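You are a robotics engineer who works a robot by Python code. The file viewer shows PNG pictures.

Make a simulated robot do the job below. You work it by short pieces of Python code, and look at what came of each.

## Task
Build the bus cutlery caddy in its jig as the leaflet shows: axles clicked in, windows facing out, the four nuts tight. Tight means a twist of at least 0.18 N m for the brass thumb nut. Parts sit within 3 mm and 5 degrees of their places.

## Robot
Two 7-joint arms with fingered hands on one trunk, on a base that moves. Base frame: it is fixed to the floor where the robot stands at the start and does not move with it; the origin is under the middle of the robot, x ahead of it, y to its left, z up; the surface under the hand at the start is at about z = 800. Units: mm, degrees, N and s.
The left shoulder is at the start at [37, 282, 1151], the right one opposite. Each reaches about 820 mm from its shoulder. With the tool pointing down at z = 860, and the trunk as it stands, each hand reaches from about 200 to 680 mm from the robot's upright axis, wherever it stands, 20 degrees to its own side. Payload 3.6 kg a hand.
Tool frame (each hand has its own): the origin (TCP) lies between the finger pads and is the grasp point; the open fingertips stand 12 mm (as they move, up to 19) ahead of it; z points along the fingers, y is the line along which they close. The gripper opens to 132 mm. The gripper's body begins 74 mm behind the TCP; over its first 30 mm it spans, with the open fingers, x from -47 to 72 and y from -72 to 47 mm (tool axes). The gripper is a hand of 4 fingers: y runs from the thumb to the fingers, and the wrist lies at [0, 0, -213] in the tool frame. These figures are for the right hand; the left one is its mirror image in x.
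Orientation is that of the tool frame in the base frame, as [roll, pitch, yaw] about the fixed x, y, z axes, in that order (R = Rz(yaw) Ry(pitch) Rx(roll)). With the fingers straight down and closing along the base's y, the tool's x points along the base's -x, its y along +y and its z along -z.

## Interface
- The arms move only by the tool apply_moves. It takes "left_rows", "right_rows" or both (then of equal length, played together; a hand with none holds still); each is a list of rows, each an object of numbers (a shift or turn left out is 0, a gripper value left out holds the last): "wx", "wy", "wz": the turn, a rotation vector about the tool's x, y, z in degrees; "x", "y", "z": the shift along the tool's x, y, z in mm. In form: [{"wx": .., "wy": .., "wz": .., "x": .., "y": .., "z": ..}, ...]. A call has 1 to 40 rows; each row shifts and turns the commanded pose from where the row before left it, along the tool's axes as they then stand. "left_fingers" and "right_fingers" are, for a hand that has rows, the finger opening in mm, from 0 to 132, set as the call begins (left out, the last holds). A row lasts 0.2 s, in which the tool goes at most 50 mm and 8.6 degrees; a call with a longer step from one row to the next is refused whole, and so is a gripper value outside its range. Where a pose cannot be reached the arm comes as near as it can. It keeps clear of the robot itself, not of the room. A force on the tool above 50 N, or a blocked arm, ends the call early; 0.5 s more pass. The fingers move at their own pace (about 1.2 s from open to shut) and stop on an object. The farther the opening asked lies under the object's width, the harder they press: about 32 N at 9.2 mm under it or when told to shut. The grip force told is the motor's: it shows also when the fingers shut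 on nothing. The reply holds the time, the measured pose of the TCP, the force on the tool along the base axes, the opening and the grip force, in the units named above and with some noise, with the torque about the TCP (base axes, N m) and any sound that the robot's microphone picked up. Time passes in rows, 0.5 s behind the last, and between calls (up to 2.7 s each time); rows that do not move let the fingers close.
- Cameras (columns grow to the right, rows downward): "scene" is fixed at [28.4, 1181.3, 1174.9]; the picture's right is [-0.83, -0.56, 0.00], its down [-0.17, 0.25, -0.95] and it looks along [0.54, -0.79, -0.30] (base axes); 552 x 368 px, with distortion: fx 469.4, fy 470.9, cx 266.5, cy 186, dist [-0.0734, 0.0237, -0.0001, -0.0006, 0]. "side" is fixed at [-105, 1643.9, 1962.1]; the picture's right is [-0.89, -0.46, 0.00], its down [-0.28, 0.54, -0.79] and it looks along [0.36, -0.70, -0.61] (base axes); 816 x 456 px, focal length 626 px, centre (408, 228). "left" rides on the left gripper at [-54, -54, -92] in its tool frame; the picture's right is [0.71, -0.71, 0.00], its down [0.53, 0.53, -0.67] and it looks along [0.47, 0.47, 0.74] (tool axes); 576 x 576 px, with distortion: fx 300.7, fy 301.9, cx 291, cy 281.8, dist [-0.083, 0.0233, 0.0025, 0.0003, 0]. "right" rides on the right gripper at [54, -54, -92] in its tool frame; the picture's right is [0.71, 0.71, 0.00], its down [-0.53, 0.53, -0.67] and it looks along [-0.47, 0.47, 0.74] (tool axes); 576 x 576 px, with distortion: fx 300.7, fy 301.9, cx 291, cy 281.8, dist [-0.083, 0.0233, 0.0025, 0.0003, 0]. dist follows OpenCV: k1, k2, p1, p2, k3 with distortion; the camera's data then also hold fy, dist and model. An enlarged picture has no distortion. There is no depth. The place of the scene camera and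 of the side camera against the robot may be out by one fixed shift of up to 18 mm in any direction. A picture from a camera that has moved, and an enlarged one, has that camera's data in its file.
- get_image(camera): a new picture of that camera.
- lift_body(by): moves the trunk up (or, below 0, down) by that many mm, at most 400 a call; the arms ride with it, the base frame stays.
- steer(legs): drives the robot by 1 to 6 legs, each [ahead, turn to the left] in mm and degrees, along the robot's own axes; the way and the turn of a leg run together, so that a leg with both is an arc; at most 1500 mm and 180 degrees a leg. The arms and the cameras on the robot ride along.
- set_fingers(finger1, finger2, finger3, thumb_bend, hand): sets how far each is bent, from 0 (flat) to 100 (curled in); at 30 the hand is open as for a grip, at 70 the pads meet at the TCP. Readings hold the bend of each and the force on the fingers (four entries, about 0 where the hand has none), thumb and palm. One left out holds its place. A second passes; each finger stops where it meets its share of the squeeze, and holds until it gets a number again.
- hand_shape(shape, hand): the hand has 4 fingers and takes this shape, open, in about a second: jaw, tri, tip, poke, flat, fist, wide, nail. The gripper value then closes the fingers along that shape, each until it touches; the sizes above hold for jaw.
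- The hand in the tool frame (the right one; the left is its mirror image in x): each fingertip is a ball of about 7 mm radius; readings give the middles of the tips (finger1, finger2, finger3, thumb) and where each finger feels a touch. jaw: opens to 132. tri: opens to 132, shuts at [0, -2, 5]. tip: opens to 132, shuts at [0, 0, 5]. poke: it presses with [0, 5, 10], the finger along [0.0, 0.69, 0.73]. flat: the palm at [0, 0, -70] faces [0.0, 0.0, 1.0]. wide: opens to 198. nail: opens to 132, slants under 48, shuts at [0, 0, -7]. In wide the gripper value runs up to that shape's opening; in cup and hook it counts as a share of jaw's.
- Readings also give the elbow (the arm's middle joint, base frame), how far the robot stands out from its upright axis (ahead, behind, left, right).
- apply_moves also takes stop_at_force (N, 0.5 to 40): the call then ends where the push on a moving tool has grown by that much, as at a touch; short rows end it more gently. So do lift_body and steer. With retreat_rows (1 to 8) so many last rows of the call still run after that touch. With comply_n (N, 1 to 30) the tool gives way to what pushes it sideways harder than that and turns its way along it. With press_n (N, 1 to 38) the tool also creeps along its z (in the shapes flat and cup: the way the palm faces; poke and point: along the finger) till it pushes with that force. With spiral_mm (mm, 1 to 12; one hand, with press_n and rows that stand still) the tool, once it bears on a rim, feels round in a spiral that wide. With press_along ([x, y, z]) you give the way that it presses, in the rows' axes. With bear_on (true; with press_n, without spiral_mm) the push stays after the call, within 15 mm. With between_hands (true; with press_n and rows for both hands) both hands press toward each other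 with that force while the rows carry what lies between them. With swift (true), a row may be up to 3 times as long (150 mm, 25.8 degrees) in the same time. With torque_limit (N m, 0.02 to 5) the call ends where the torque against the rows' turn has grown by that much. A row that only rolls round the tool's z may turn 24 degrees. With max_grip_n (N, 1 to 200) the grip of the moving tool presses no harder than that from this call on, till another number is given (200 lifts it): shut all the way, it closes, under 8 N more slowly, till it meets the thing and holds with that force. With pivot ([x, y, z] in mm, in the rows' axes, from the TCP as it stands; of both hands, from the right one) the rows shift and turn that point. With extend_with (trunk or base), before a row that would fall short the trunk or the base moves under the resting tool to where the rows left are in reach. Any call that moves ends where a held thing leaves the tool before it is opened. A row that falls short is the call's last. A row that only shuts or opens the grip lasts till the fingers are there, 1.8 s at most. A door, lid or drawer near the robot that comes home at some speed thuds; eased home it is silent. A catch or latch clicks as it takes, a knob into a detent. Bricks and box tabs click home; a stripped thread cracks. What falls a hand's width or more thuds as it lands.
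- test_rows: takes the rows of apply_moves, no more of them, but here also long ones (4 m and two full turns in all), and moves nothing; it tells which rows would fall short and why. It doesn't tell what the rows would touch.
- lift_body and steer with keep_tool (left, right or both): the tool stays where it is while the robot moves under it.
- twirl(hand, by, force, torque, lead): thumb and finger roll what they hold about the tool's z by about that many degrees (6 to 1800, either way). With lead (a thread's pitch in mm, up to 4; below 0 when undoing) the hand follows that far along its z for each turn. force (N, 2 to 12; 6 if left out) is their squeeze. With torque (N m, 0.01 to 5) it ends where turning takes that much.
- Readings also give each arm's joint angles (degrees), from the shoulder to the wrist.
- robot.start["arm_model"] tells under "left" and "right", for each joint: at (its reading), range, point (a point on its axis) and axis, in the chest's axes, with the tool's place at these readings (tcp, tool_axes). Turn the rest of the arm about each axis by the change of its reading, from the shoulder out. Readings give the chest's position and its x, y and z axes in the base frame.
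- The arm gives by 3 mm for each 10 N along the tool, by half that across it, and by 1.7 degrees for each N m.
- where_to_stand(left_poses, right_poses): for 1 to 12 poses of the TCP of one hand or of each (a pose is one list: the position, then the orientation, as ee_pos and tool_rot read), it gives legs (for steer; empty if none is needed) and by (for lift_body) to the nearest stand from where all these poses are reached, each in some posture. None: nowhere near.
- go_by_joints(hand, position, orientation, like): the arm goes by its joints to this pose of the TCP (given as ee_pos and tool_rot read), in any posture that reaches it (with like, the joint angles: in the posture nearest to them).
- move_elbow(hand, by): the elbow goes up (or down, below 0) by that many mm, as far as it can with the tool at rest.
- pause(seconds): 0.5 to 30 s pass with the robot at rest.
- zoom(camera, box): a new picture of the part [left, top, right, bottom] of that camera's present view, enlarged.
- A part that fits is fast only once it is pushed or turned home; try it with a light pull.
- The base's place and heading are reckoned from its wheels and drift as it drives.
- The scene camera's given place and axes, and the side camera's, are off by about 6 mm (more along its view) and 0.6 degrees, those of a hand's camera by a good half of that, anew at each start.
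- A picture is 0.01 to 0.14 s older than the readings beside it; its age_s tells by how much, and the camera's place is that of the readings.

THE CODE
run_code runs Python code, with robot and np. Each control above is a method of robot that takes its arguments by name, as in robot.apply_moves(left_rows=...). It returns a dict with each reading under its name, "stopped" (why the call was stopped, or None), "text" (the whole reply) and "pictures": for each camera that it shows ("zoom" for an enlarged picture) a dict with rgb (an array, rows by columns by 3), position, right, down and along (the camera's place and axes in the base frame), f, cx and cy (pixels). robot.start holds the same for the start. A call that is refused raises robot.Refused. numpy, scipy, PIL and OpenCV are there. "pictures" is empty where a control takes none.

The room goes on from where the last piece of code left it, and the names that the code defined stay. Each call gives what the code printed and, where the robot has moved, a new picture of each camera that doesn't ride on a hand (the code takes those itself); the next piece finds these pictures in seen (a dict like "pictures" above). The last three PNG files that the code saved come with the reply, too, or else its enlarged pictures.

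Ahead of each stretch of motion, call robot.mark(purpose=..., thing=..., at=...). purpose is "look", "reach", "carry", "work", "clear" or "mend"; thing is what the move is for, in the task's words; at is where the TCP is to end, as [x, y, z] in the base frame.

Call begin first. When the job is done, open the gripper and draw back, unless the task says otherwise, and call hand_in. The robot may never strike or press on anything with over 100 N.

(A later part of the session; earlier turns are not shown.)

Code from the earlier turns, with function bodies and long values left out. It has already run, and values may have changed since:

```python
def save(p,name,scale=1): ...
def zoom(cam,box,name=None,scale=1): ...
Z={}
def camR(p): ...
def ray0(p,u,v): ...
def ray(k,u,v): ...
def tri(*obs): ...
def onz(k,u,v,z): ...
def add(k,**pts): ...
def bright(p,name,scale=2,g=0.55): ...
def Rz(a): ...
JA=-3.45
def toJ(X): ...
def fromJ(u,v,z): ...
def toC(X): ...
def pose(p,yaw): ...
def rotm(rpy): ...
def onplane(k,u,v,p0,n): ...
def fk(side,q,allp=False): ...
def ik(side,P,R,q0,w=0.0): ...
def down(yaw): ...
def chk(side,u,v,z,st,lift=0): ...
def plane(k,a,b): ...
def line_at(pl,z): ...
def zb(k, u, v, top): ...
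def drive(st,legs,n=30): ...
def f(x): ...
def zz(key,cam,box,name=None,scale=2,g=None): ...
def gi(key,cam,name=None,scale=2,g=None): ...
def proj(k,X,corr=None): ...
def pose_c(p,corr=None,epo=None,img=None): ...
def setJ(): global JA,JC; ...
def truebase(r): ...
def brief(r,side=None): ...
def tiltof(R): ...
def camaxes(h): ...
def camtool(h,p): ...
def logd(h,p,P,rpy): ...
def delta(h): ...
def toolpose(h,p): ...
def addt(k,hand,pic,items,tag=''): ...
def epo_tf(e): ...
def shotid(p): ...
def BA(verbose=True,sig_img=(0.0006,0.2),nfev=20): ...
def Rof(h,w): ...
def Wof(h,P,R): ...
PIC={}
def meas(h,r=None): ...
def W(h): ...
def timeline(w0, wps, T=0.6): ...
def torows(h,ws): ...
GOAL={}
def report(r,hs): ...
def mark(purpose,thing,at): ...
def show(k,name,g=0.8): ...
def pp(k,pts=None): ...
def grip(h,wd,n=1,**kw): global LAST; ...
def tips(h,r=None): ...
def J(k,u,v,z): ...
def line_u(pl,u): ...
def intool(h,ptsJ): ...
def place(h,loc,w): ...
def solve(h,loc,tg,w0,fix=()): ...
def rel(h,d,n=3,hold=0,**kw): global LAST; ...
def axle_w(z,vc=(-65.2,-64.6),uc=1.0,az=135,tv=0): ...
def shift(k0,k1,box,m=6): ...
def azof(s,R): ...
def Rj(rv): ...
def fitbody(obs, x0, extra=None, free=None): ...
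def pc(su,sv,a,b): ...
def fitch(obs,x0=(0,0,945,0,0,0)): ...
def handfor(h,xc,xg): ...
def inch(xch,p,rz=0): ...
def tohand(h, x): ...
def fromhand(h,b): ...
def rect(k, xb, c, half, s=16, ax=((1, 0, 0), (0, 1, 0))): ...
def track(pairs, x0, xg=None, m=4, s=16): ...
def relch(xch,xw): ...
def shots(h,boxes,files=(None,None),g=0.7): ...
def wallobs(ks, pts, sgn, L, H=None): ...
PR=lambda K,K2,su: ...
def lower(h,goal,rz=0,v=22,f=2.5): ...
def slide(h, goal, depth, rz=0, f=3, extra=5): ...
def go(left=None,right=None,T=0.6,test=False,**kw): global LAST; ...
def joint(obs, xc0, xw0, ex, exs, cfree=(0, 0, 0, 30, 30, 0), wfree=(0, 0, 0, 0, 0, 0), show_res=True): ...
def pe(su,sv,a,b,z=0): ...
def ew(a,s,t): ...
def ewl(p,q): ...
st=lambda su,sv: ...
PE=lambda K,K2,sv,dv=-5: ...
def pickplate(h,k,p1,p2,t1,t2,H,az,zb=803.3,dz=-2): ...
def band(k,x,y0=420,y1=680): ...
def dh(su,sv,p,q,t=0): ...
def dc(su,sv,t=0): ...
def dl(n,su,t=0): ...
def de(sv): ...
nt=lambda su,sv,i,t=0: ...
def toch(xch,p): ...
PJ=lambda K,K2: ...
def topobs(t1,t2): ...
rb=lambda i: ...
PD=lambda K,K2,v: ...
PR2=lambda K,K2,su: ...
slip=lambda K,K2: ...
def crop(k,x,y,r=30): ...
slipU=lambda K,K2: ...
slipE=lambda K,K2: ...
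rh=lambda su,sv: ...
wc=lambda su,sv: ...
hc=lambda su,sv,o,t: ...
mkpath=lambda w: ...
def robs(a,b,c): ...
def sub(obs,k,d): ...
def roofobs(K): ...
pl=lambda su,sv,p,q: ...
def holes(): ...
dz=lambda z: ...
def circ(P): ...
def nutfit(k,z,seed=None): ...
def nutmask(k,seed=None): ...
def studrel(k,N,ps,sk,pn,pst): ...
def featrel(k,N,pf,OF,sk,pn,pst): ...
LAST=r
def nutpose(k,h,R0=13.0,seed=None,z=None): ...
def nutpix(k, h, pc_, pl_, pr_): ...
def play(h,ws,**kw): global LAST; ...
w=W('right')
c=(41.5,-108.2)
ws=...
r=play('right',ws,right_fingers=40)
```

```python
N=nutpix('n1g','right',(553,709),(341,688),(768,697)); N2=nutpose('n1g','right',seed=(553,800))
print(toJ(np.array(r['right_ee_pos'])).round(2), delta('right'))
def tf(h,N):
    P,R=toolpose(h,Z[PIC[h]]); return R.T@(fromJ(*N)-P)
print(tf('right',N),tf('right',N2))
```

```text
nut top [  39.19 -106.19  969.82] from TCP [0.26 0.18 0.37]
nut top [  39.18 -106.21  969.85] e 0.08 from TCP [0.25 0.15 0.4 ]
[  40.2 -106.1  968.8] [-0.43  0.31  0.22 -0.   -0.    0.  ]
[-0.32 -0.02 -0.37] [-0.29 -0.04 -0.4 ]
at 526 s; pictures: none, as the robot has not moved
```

```python
mark('work','brass thumb nut',(41.5,-108,969))
def brief(r,h):
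    F=Rz(-JA)@np.array(r[h+'_contact_force']); M=np.array(r[h+'_moment']); t=np.array(r[h+'_fingertips'])
    std=('time:','left_','right_','trunk travel','robot x','stands out','chest ','right joints','left joints')
    print('t %.1f'%r['time'],'F',F.round(1),'Mz',M[2],'w',r[h+'_grip_width'],'g',r[h+'_grasp_force'],'spare',t[[0,2]][:,[0,2]].ravel(),'yaw',r[h+'_tool_rot'][2],'z',r[h+'_ee_pos'][2],[l for l in r['text'].split('\n') if l.strip() and not l.strip().startswith(std)])
def turn(h,a=84,n=4,F=10,tl=0.12,wd=16):
    global LAST
    r=robot.apply_moves(**{h+'_rows':[{}]+[{'wz':a/n}]*n,h+'_fingers':wd},max_grip_n=F,torque_limit=tl); LAST=r; brief(r,h); return r
def back(h,a=84,n=4,wd=34,d=None):
    global LAST
    r=robot.apply_moves(**{h+'_rows':[{}]+[{'wz':-a/n}]*n+([d] if d else []),h+'_fingers':wd}); LAST=r; brief(r,h); return r
r=turn('right'); meas('right',r); GOAL['right']=W('right'); print(W('right')); tips('right',r)
zz('n1g','right',[200,170,376,346],'a.png',2,0.7); zz('s2','scene',[335,118,365,148],'c.png',2,0.6)
```

```text
t 527.9 F [-1.8 -0.5  0.1] Mz 0.04 w 22.9 g 9.5 spare [ 84.1   1.2 -77.3   3.3] yaw 131.2 z 967.9 []
[  40.92 -107.17  969.64  180.01   -0.16   -0.26]
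tips [[84.1, 0.4, 1.2], [-0.3, 16.4, 4.2], [-77.3, -0.6, 3.3], [0.0, -16.1, 6.0]] forces [0.1, 7.3, 0.1, 0.0, 8.9, 0.0] bend [19.0, 64.0, 26.0, 63.0] {'right_touch': [None, [-0.4, 12.7, 4.5], None, [1.5, -12.1, 5.4]]}
at 528 s; pictures: scene, side, a.png, c.png
```

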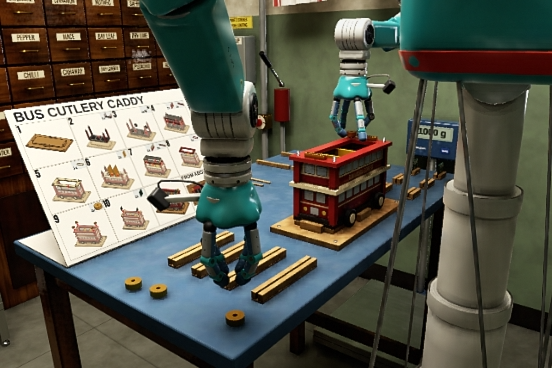

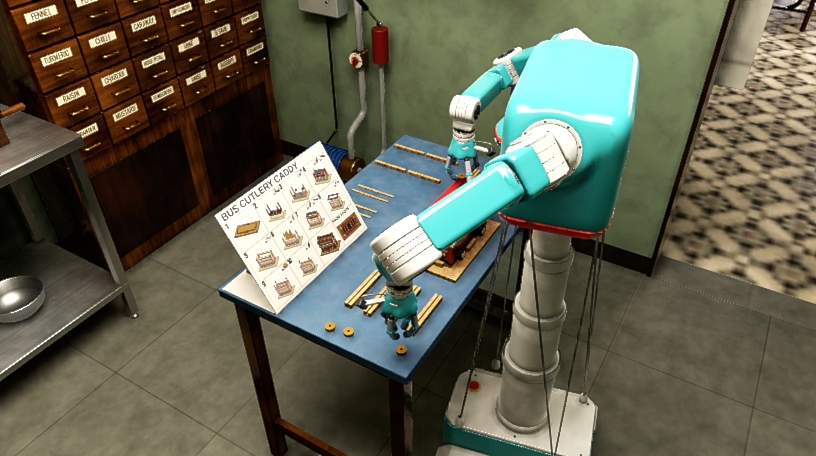

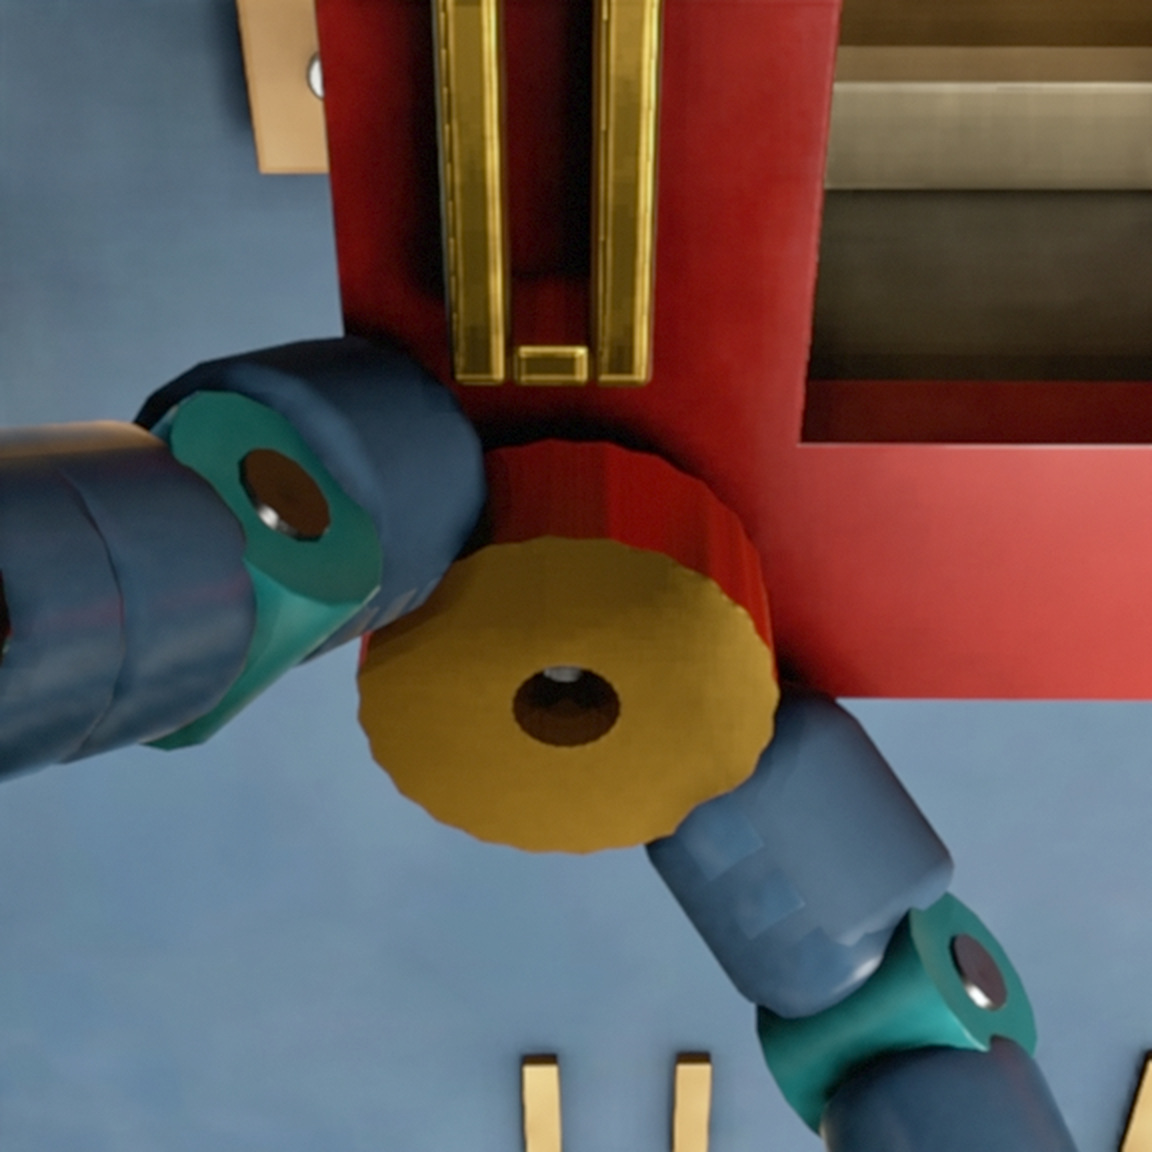

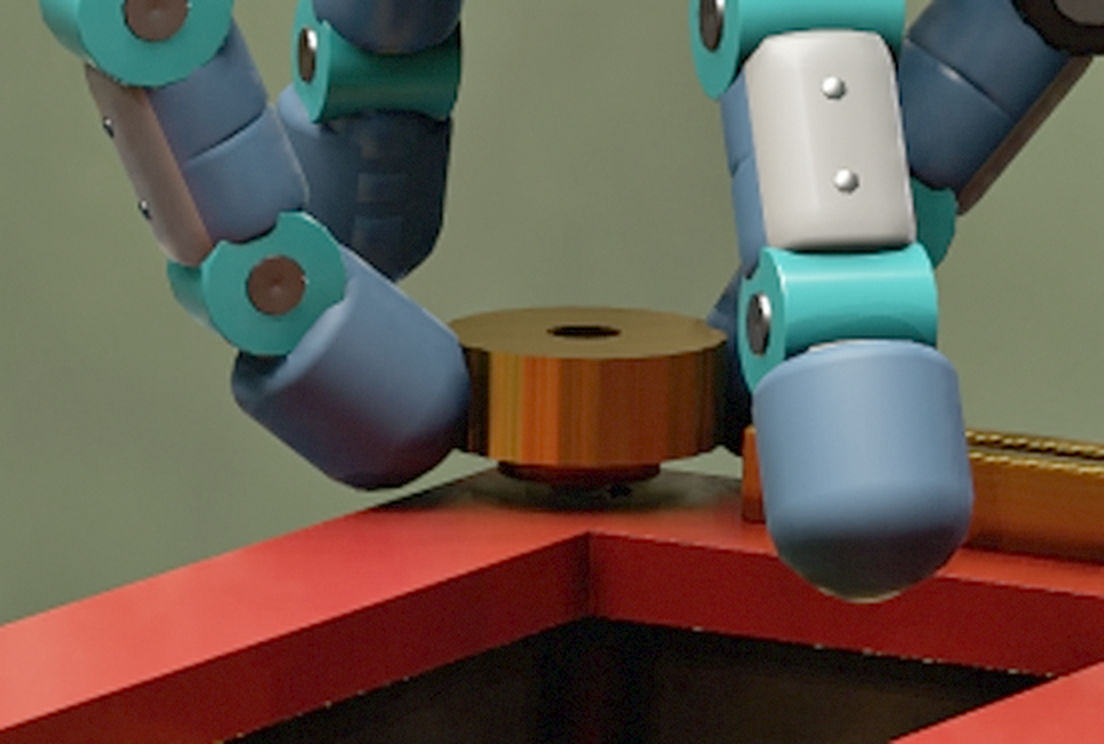

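```python
def pinch(h,b=70):
    global LAST
    r=robot.set_fingers(hand=h,finger1=0,finger3=0,finger2=b,thumb_bend=b); LAST=r; brief(r,h); print('   ff',r[h+'_finger forces'],r[h+'_bend']); return r
def turn(h,a=84,n=4,tl=0.12,**kw):
    global LAST
    r=robot.apply_moves(**{h+'_rows':[{'wz':a/n}]*n},torque_limit=tl,**kw); LAST=r; brief(r,h); return r
r=pinch('right',59)
r=robot.apply_moves(right_rows=[{'wz':-21}]*4); brief(r,'right')
r=pinch('right',70)
r=turn('right'); print(r['right_finger forces'])
meas('right',r); GOAL['right']=W('right'); print(W('right')); tips('right',r)
zz('n1g','right',[200,170,376,346],'a.png',2,0.7); zz('s2','scene',[335,118,365,148],'c.png',2,0.6)
```

```text
t 529.2 F [ 0.3 -0.7 -0.4] Mz 0.01 w 76.9 g 0.1 spare [ 87.8  -2.6 -96.6 -10.2] yaw 131.1 z 967.8 []
   ff [0.0, 0.0, 0.0, 0.1, 0.1, 0.0] [13.0, 59.0, 6.0, 59.0]
t 530.5 F [-0.8  0.3 -0.5] Mz -0.02 w 78.4 g 0.0 spare [ 89.5  -4.7 -96.6 -10.2] yaw -144.8 z 968.1 []
t 531.8 F [ 1.9 -2.6  2.3] Mz 0.05 w 79.2 g 2.9 spare [ 91.1  -4.7 -96.6 -10.2] yaw -145.2 z 970.9 []
   ff [0.0, 1.8, 0.1, 0.0, 4.4, 0.0] [11.0, 61.0, 6.0, 68.0]
t 533.0 F [ 0.5 -4.5  2.6] Mz -0.07 w 83.5 g 8.6 spare [ 96.5 -10.8 -96.6 -10.2] yaw 173.2 z 971.5 ['stopped in row 4 (right hand): the held thing left the tool; the commanded pose is now the measured one']
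[0.1, 9.8, 0.1, 0.1, 8.2, 0.0]
[  41.89 -111.41  971.31  221.84   -0.07   -0.23]
tips [[96.5, 0.2, -10.8], [0.8, 22.3, 9.1], [-96.6, 0.0, -10.2], [0.1, -11.5, 7.1]] forces [0.1, 9.8, 0.1, 0.1, 8.2, 0.0] bend [6.0, 59.0, 6.0, 69.0] {'right_touch': [None, [-0.4, 20.5, 14.2], None, [0.8, -7.2, 7.7]]}
at 533 s; pictures: scene, side, a.png, c.png
```

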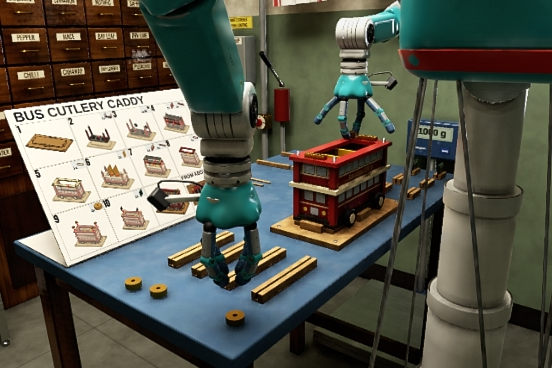

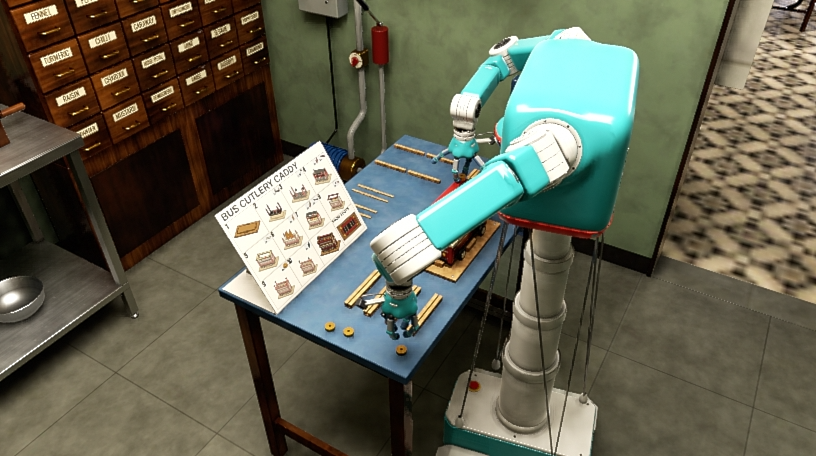

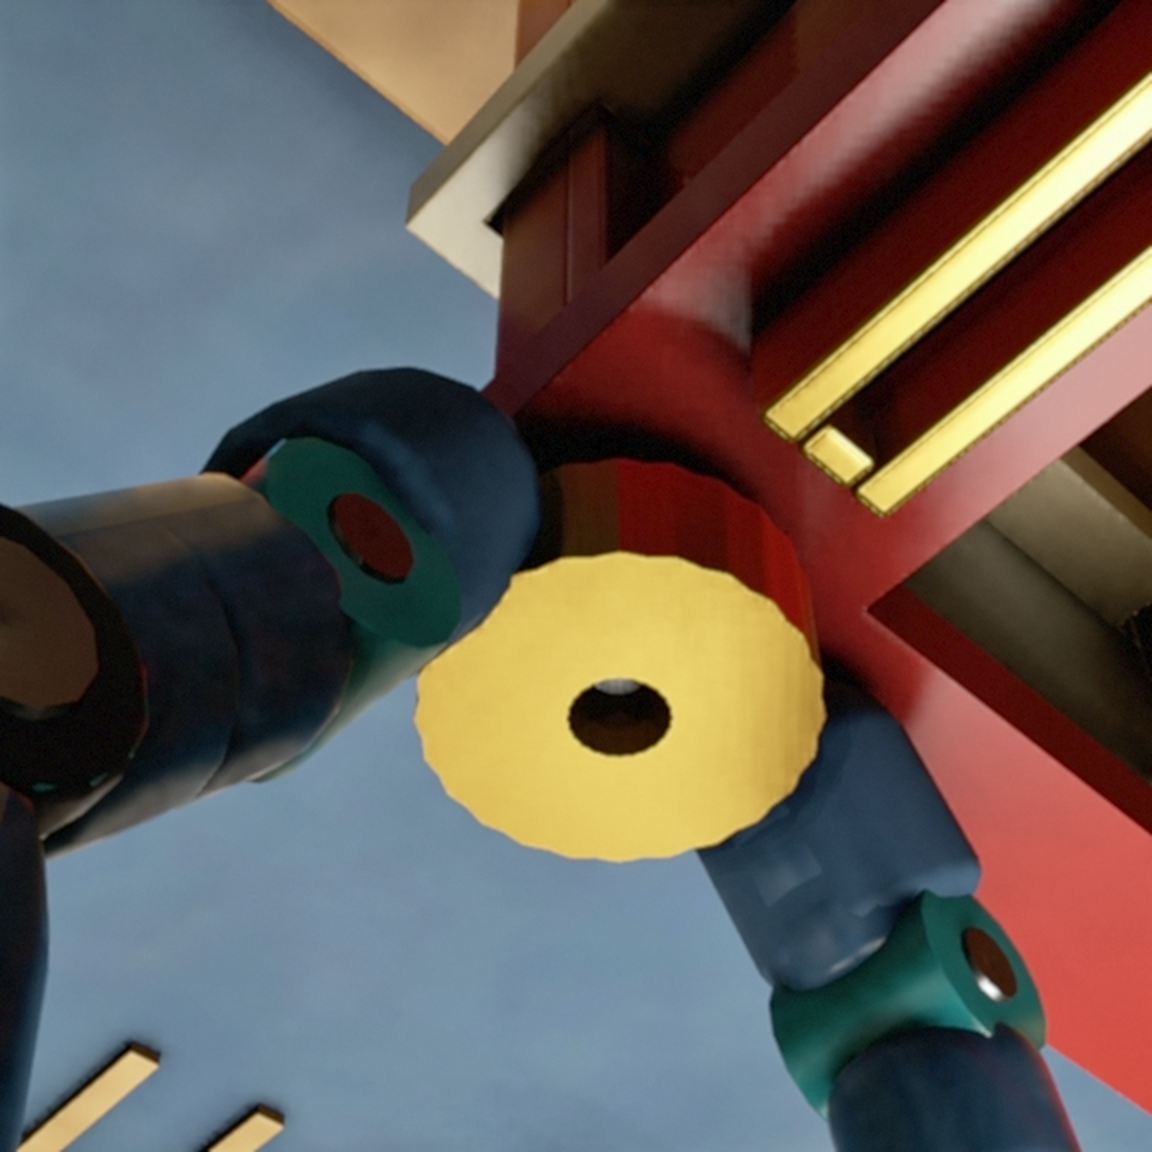

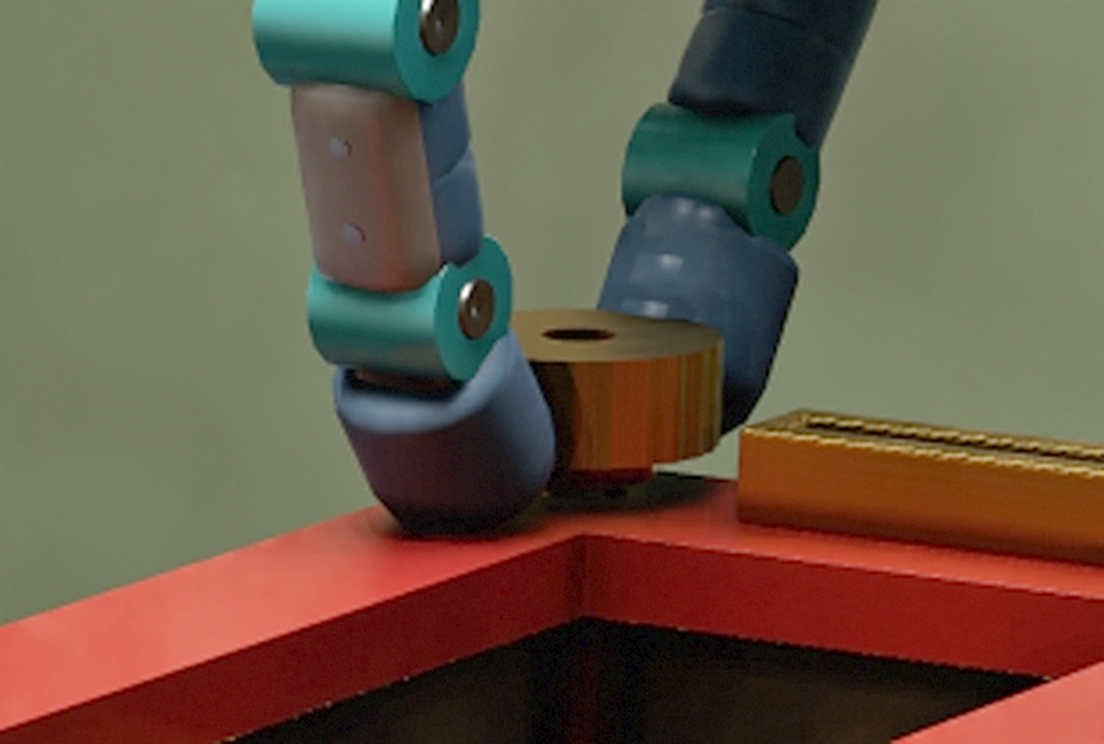

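```python
mark('mend','brass thumb nut',(41.5,-108,972))
r=grip('right',42,n=1)
zz('n1g','right',[200,170,376,346],'a.png',2,0.7); zz('s2','scene',[335,118,365,148],'c.png',2,0.6)
```

```text
t 534.5 stopped None
right W[  40.44 -110.55  970.3   221.85    0.04   -0.12] err[-1.45  0.86 -1.01  0.01  0.11  0.11] F[-0.3  -0.02  0.4 ] M[-0.02  0.02 -0.02] w 40.9 g 0.0 q[ 47  54 -73 129  58 -84   9]
right joints allow a turn about the tool's z of: [190.0, -230.0]
tips [[96.5, 0.2, -10.8], [0.0, 28.8, 6.1], [-96.3, 0.1, -8.9], [0.5, -27.7, 5.8]] forces [0.0, 0.0, 0.1, 0.0, 0.1, 0.0] bend [6.0, 57.0, 5.0, 58.0] {}
at 535 s; pictures: scene, side, a.png, c.png
```

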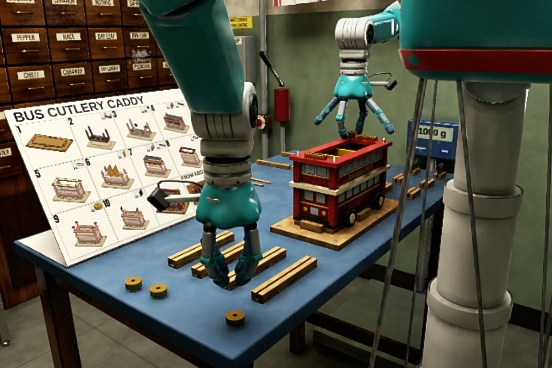

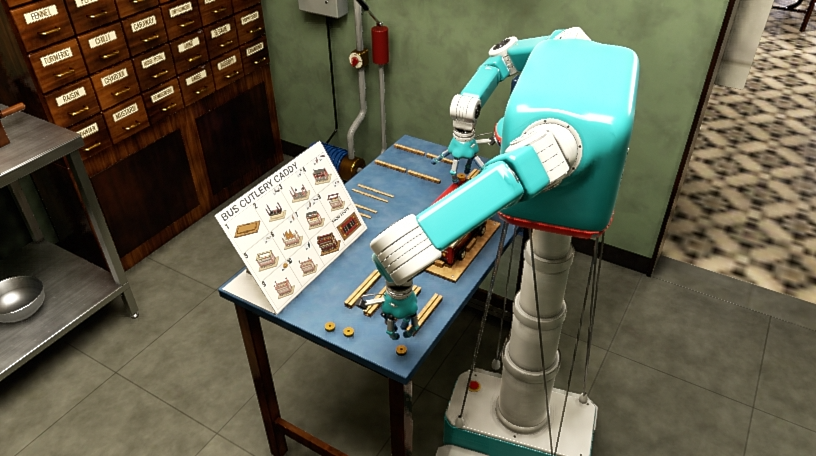

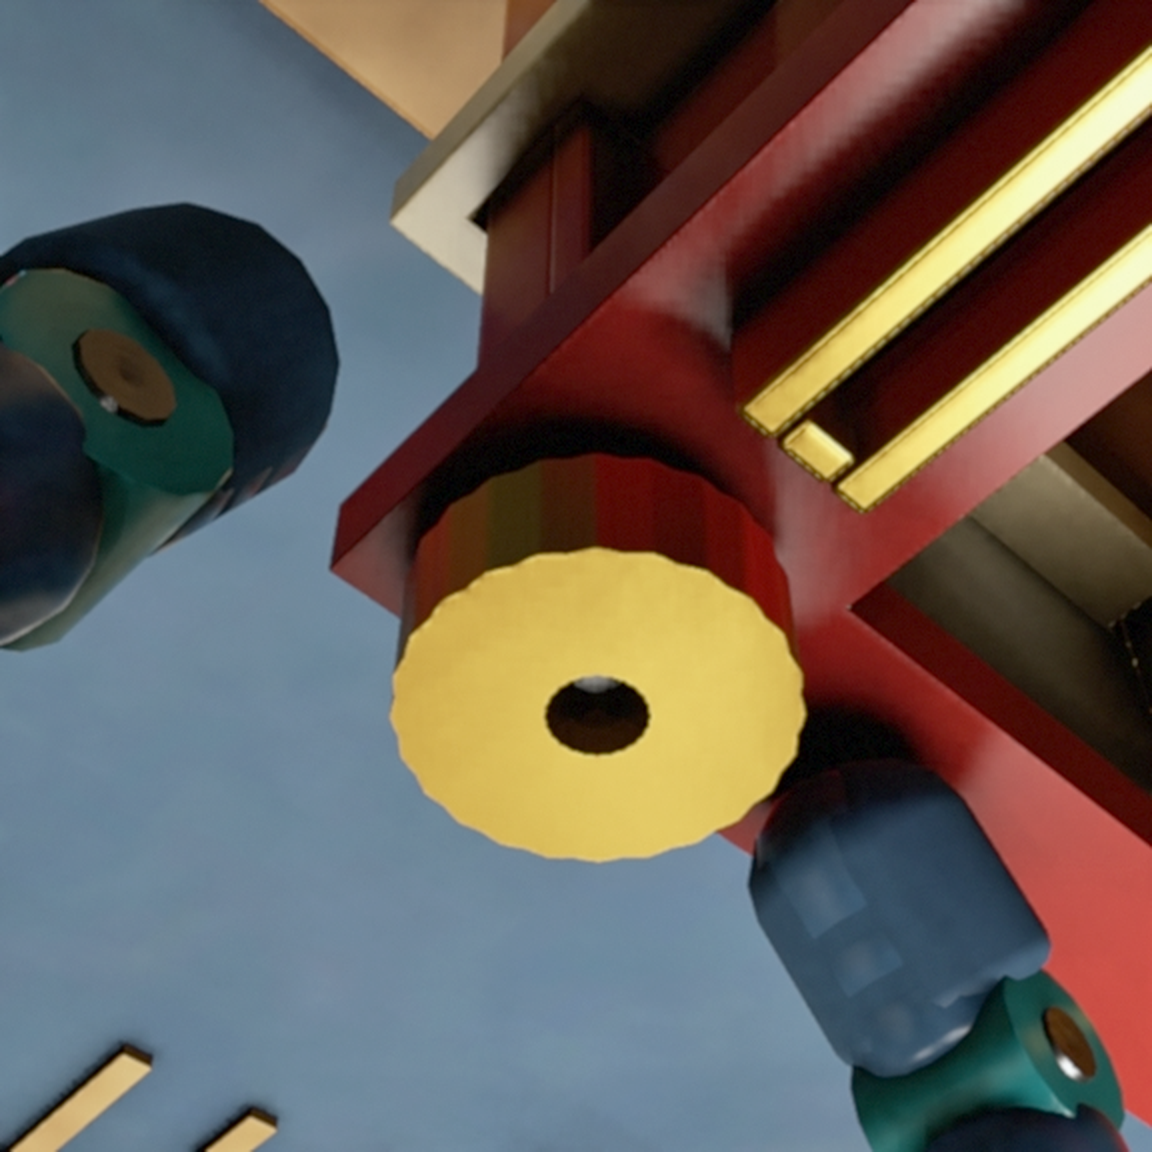

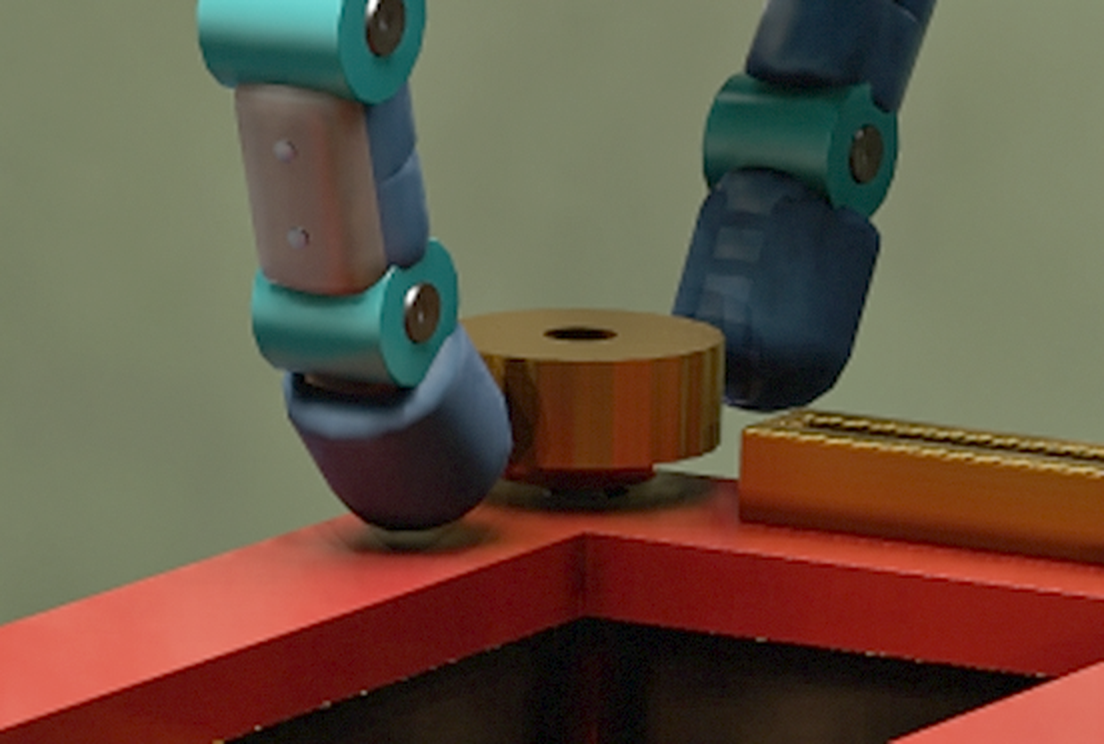

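```python
N=nutpose('n1g','right',seed=(600,800)); print(tf('right',N))
w=W('right'); zt=N[2]+1.0
ws=[w,(N[0],N[1],zt,w[3]+2,0,0)]+[(N[0],N[1],zt,w[3]+2+(264-w[3]-2)*i/2,0,0) for i in(1,2)]
mark('work','brass thumb nut',(41.5,-108,969))
r=play('right',ws,right_fingers=36)
zz('n1g','right',[200,170,376,346]); N=nutpose('n1g','right',seed=(560,800)); print(tf('right',N))
r=robot.apply_moves(right_rows=[{}],right_fingers=16,max_grip_n=30); LAST=r; brief(r,'right'); tips('right',r)
```

```text
nut top [  40.62 -106.97  968.59] e 0.08 from TCP [ 0.18  3.58 -1.7 ]
[0.02 3.58 1.71]
t 535.6 stopped None
right W[  40.37 -106.23  969.31  264.14    0.11    0.01] err[-0.25  0.74 -0.29  0.14  0.11  0.01] F[ 0.44 -0.57  0.5 ] M[0.01 0.   0.01] w 35.2 g 0.0 q[ 53  54 -80 128  60 -80 -30]
right joints allow a turn about the tool's z of: [230.0, -190.0]
nut top [  39.88 -106.49  968.53] e 0.07 from TCP [-0.49 -0.26 -0.78]
[0.55 0.11 0.78]
t 536.9 F [ 1.  -1.8  0. ] Mz 0.05 w 23.1 g 25.6 spare [ 88.   -2.4 -87.3  -3.1] yaw -144.7 z 968.8 []
tips [[88.0, 0.3, -2.4], [0.3, 16.1, 4.3], [-87.3, 0.0, -3.1], [-1.0, -15.4, 3.8]] forces [0.0, 19.7, 0.0, 0.1, 20.9, 0.0] bend [15.0, 65.0, 14.0, 63.0] {'right_touch': [None, [-1.0, 12.5, 4.3], None, [0.1, -12.0, 4.4]]}
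at 537 s; pictures: scene, side, 920_zoom.png
```

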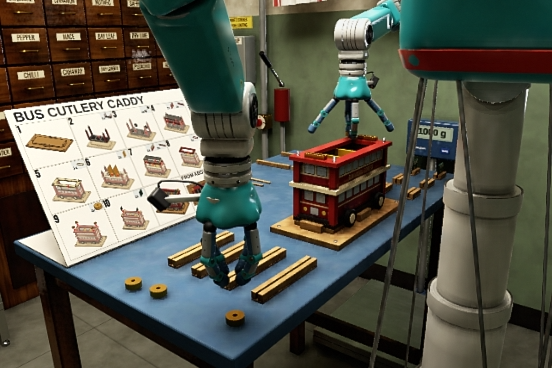

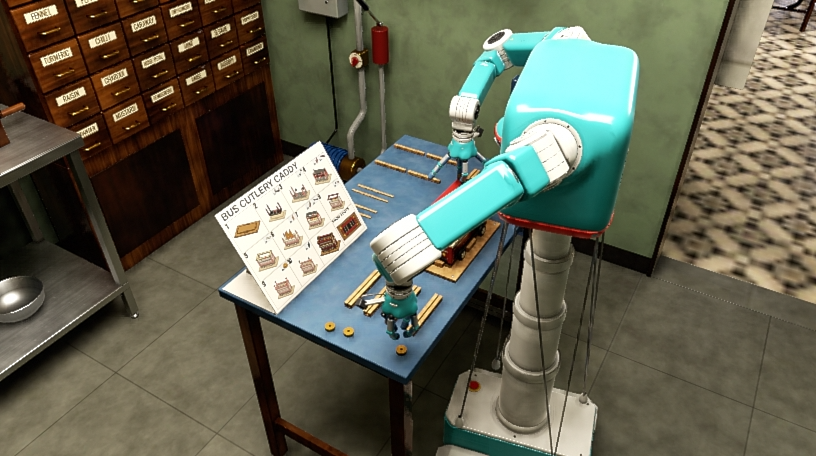

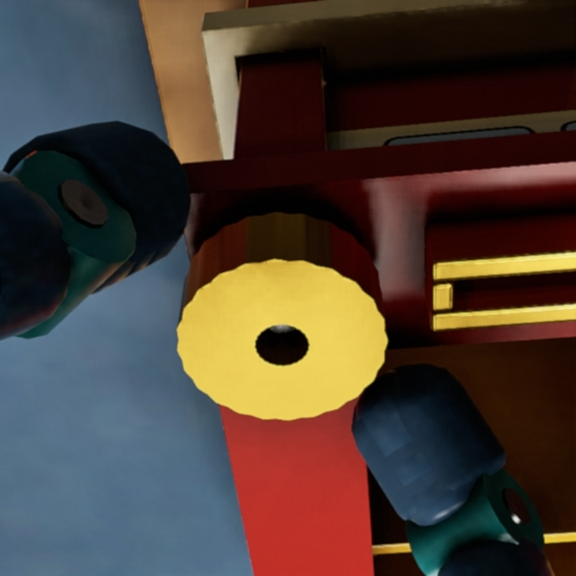

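```python
AL=10.; PV=[0,0,4.5]
def spin(h,a,n):
    s=1 if h=='right' else -1   # which spare finger is raised: +x for s=1
    s=SG[h]; return [{'wx':-s*np.sin(np.radians(AL))*a/n,'wz':np.cos(np.radians(AL))*a/n} for _ in range(n)]
SG={'right':1,'left':-1}
def turn(h,a=84,n=5,F=10,tl=0.12,wd=16,close=True):
    global LAST
    kw={h+'_rows':([{}] if close else [])+spin(h,a,n),h+'_fingers':wd}
    r=robot.apply_moves(**kw,max_grip_n=F,torque_limit=tl,pivot=PV,swift=bool(a/n>8.5)); LAST=r; brief(r,h); return r
def back(h,a=84,n=5,wd=34,d=None):
    global LAST
    rows=spin(h,-a,n)
    if d is not None: rows[-1].update(d)
    r=robot.apply_moves(**{h+'_rows':[{}]+rows,h+'_fingers':wd},pivot=PV,swift=bool(a/n>8.5)); LAST=r; brief(r,h); return r
r=robot.apply_moves(right_rows=[{'wy':5},{'wy':5}],pivot=PV,max_grip_n=10); brief(r,'right')
r=turn('right',n=6,close=False); meas('right',r); print(W('right')); tips('right',r)
zz('n1g','right',[200,170,376,346],'a.png',2,0.7); zz('s2','scene',[320,100,400,160],'c.png',2,0.6)
```

```text
t 537.8 F [-0.9 -2.5  0.4] Mz -0.02 w 22.9 g 10.9 spare [ 76.8   3.9 -76.1   4. ] yaw -144.4 z 969.4 []
t 539.5 F [ 0.8 -3.7 -0.1] Mz 0.04 w 22.4 g 10.2 spare [ 75.2   3.4 -76.1   4. ] yaw 131.1 z 968.9 []
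[  41.88 -107.55  968.72  179.78    6.89   -6.93]
tips [[75.2, -0.2, 3.4], [0.3, 16.1, 4.3], [-76.1, -0.5, 4.0], [0.3, -16.9, 4.6]] forces [0.0, 7.4, 0.1, 0.0, 9.5, 0.0] bend [28.0, 65.0, 27.0, 63.0] {'right_touch': [None, [-1.4, 12.1, 4.1], None, [0.7, -11.8, 5.6]]}
at 539 s; pictures: scene, side, a.png, c.png
```

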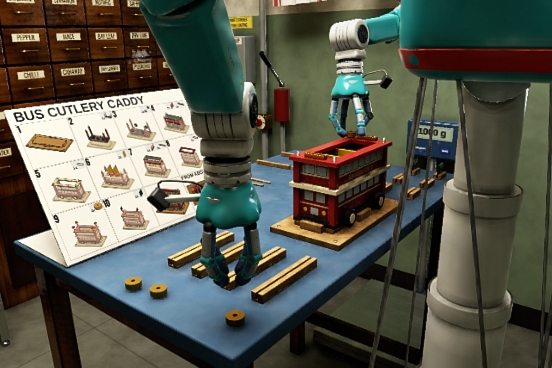

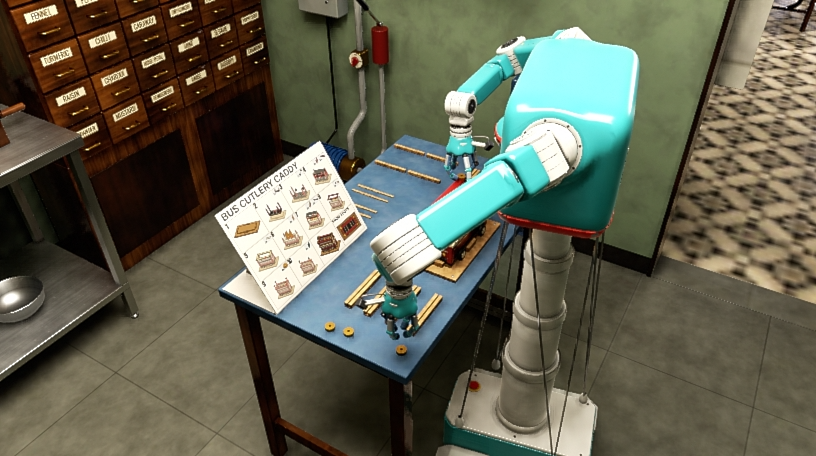

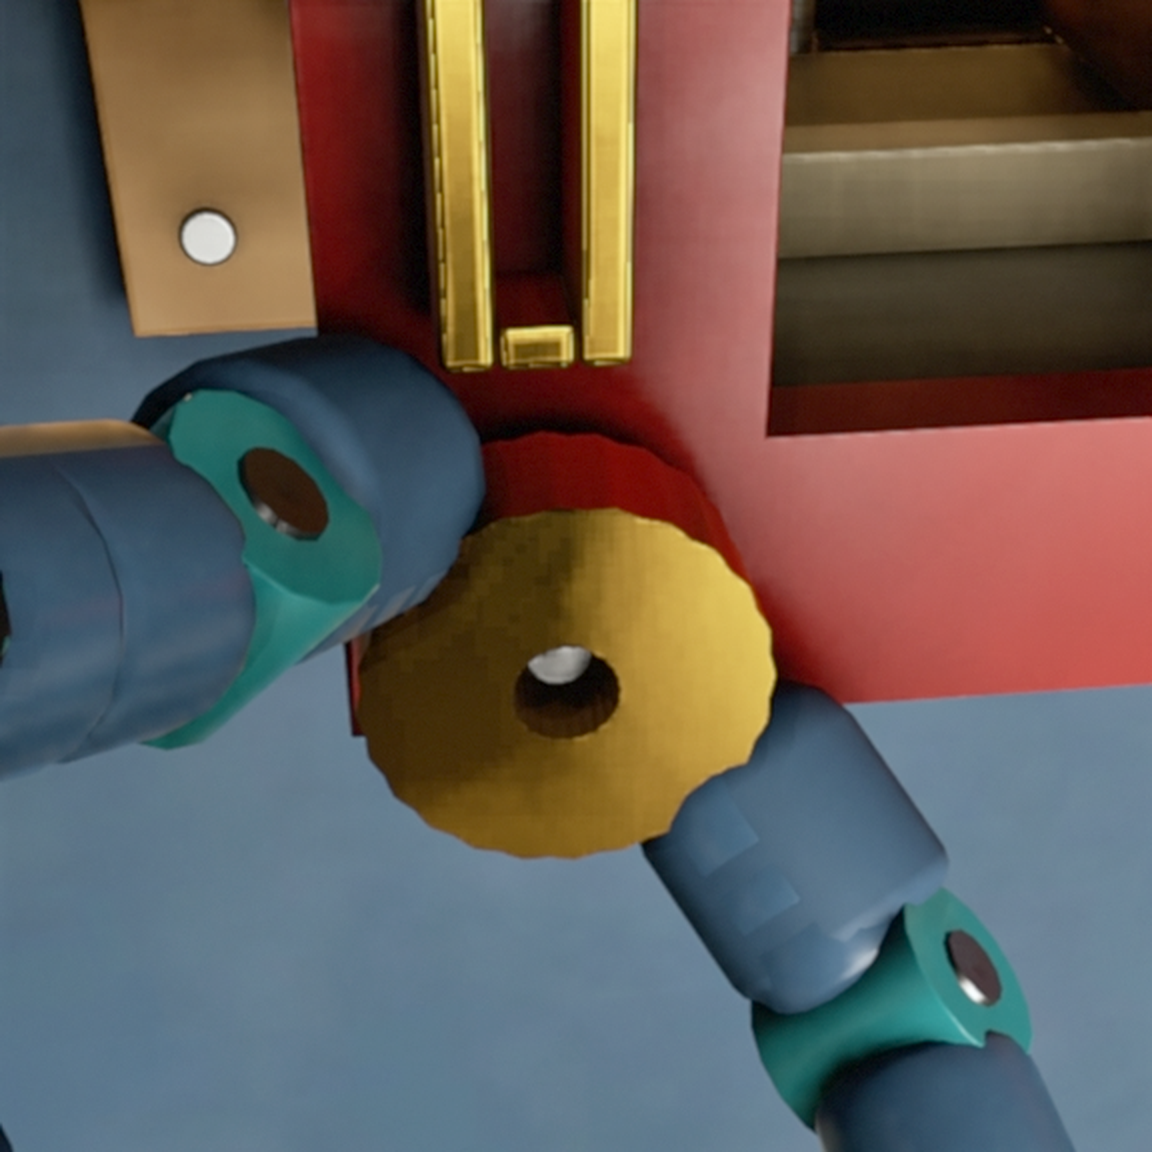

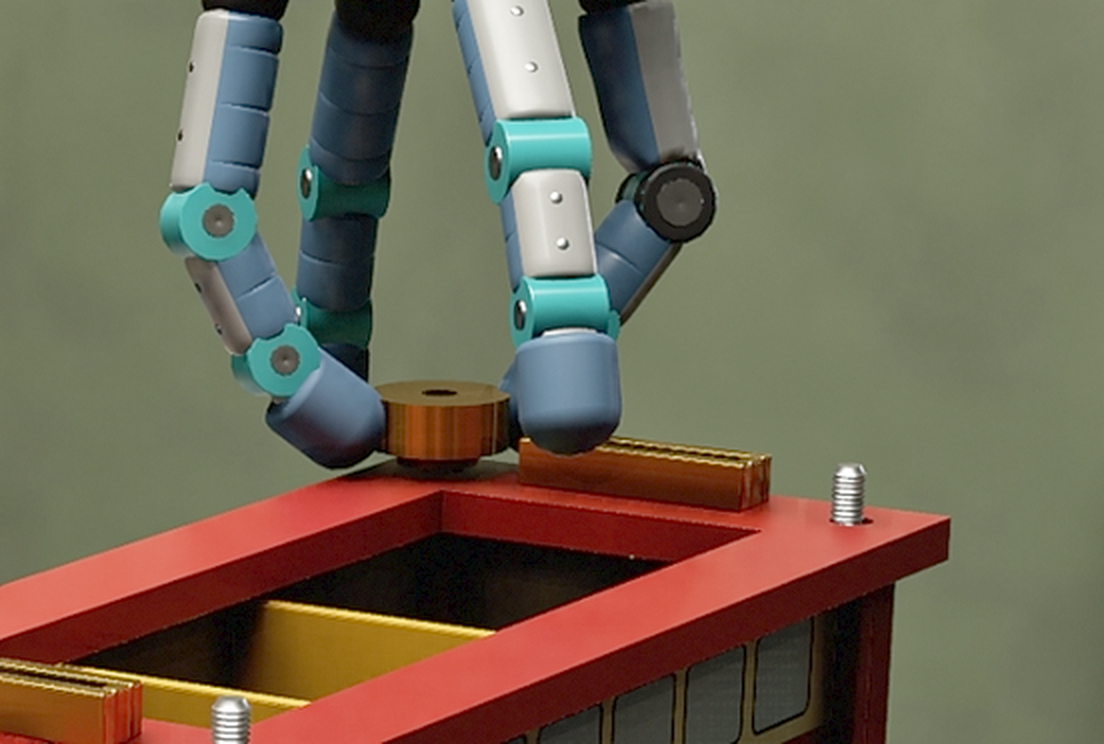

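```python
def extra(r):
    std=('time:','left_','right_','trunk travel','robot x','stands out','chest ','right joints','left joints')
    return [l for l in r['text'].split('\n') if l.strip() and not l.strip().startswith(std)]
def relief(h,r,gain=0.1):
    F=np.array(r[h+'_contact_force'])*[1,1,0]; d=rotm(r[h+'_tool_rot']).T@(F*gain) if np.linalg.norm(F)>1.8 else np.zeros(3)
    return dict(x=float(d[0]),y=float(d[1]),z=float(d[2]))
def back(h,a=84,n=5,wd=34,d=None):
    global LAST
    rows=spin(h,-a,n)
    if d is not None: rows[0].update(d)
    r=robot.apply_moves(**{h+'_rows':[{}]+rows,h+'_fingers':wd},pivot=PV,swift=bool(a/n>8.5)); LAST=r; brief(r,h); return r
def rundown(h,r,nmax):
    for i in range(nmax):
        rb=back(h,d=relief(h,r))
        if extra(rb): return rb
        r=turn(h)
        if extra(r) or np.linalg.norm(r[h+'_contact_force'])>7: break
    return r
r=rundown('right',r,3); meas('right',r); print(W('right')); tips('right',r)
zz('n1g','right',[200,170,376,346],'a.png',2,0.7); zz('s2','scene',[335,118,365,148],'c.png',2,0.6)
```

```text
t 542.0 F [0.7 0.7 0.3] Mz 0.02 w 32.7 g 0.0 spare [ 92.2  -5.7 -94.2  -6.9] yaw -144.4 z 968.9 []
t 544.8 F [ 0.5 -2.2  0.7] Mz -0.01 w 21.0 g 10.0 spare [ 85.3   0.2 -74.8   4.4] yaw 131.6 z 968.9 []
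t 548.0 F [ 0.1 -0.4 -0.6] Mz 0.02 w 34.5 g 0.0 spare [ 92.3  -5.3 -95.8  -9.1] yaw -144.6 z 969.5 []
t 550.3 F [-1.7 -1.4 -0.4] Mz 0.04 w 21.4 g 9.9 spare [ 85.5  -0.1 -76.2   3.4] yaw 131.5 z 969.8 []
t 552.8 F [-0.2  0.2 -0.5] Mz 0.03 w 33.6 g 0.1 spare [ 93.1  -6.6 -96.3  -9. ] yaw -144.5 z 968.9 []
t 555.6 F [-1.3 -0.7 -0.5] Mz 0.0 w 21.4 g 9.8 spare [ 75.3   3.9 -76.8   3.8] yaw 131.3 z 968.7 []
[  42.26 -107.62  969.7   180.06    7.32   -7.08]
tips [[75.3, -0.3, 3.9], [0.2, 18.0, 4.9], [-76.8, -0.2, 3.8], [0.0, -15.6, 5.3]] forces [0.0, 7.2, 0.0, 0.0, 8.6, 0.0] bend [28.0, 64.0, 26.0, 63.0] {'right_touch': [None, [0.9, 12.5, 4.2], None, [-0.5, -11.9, 4.8]]}
at 556 s; pictures: scene, side, a.png, c.png
```

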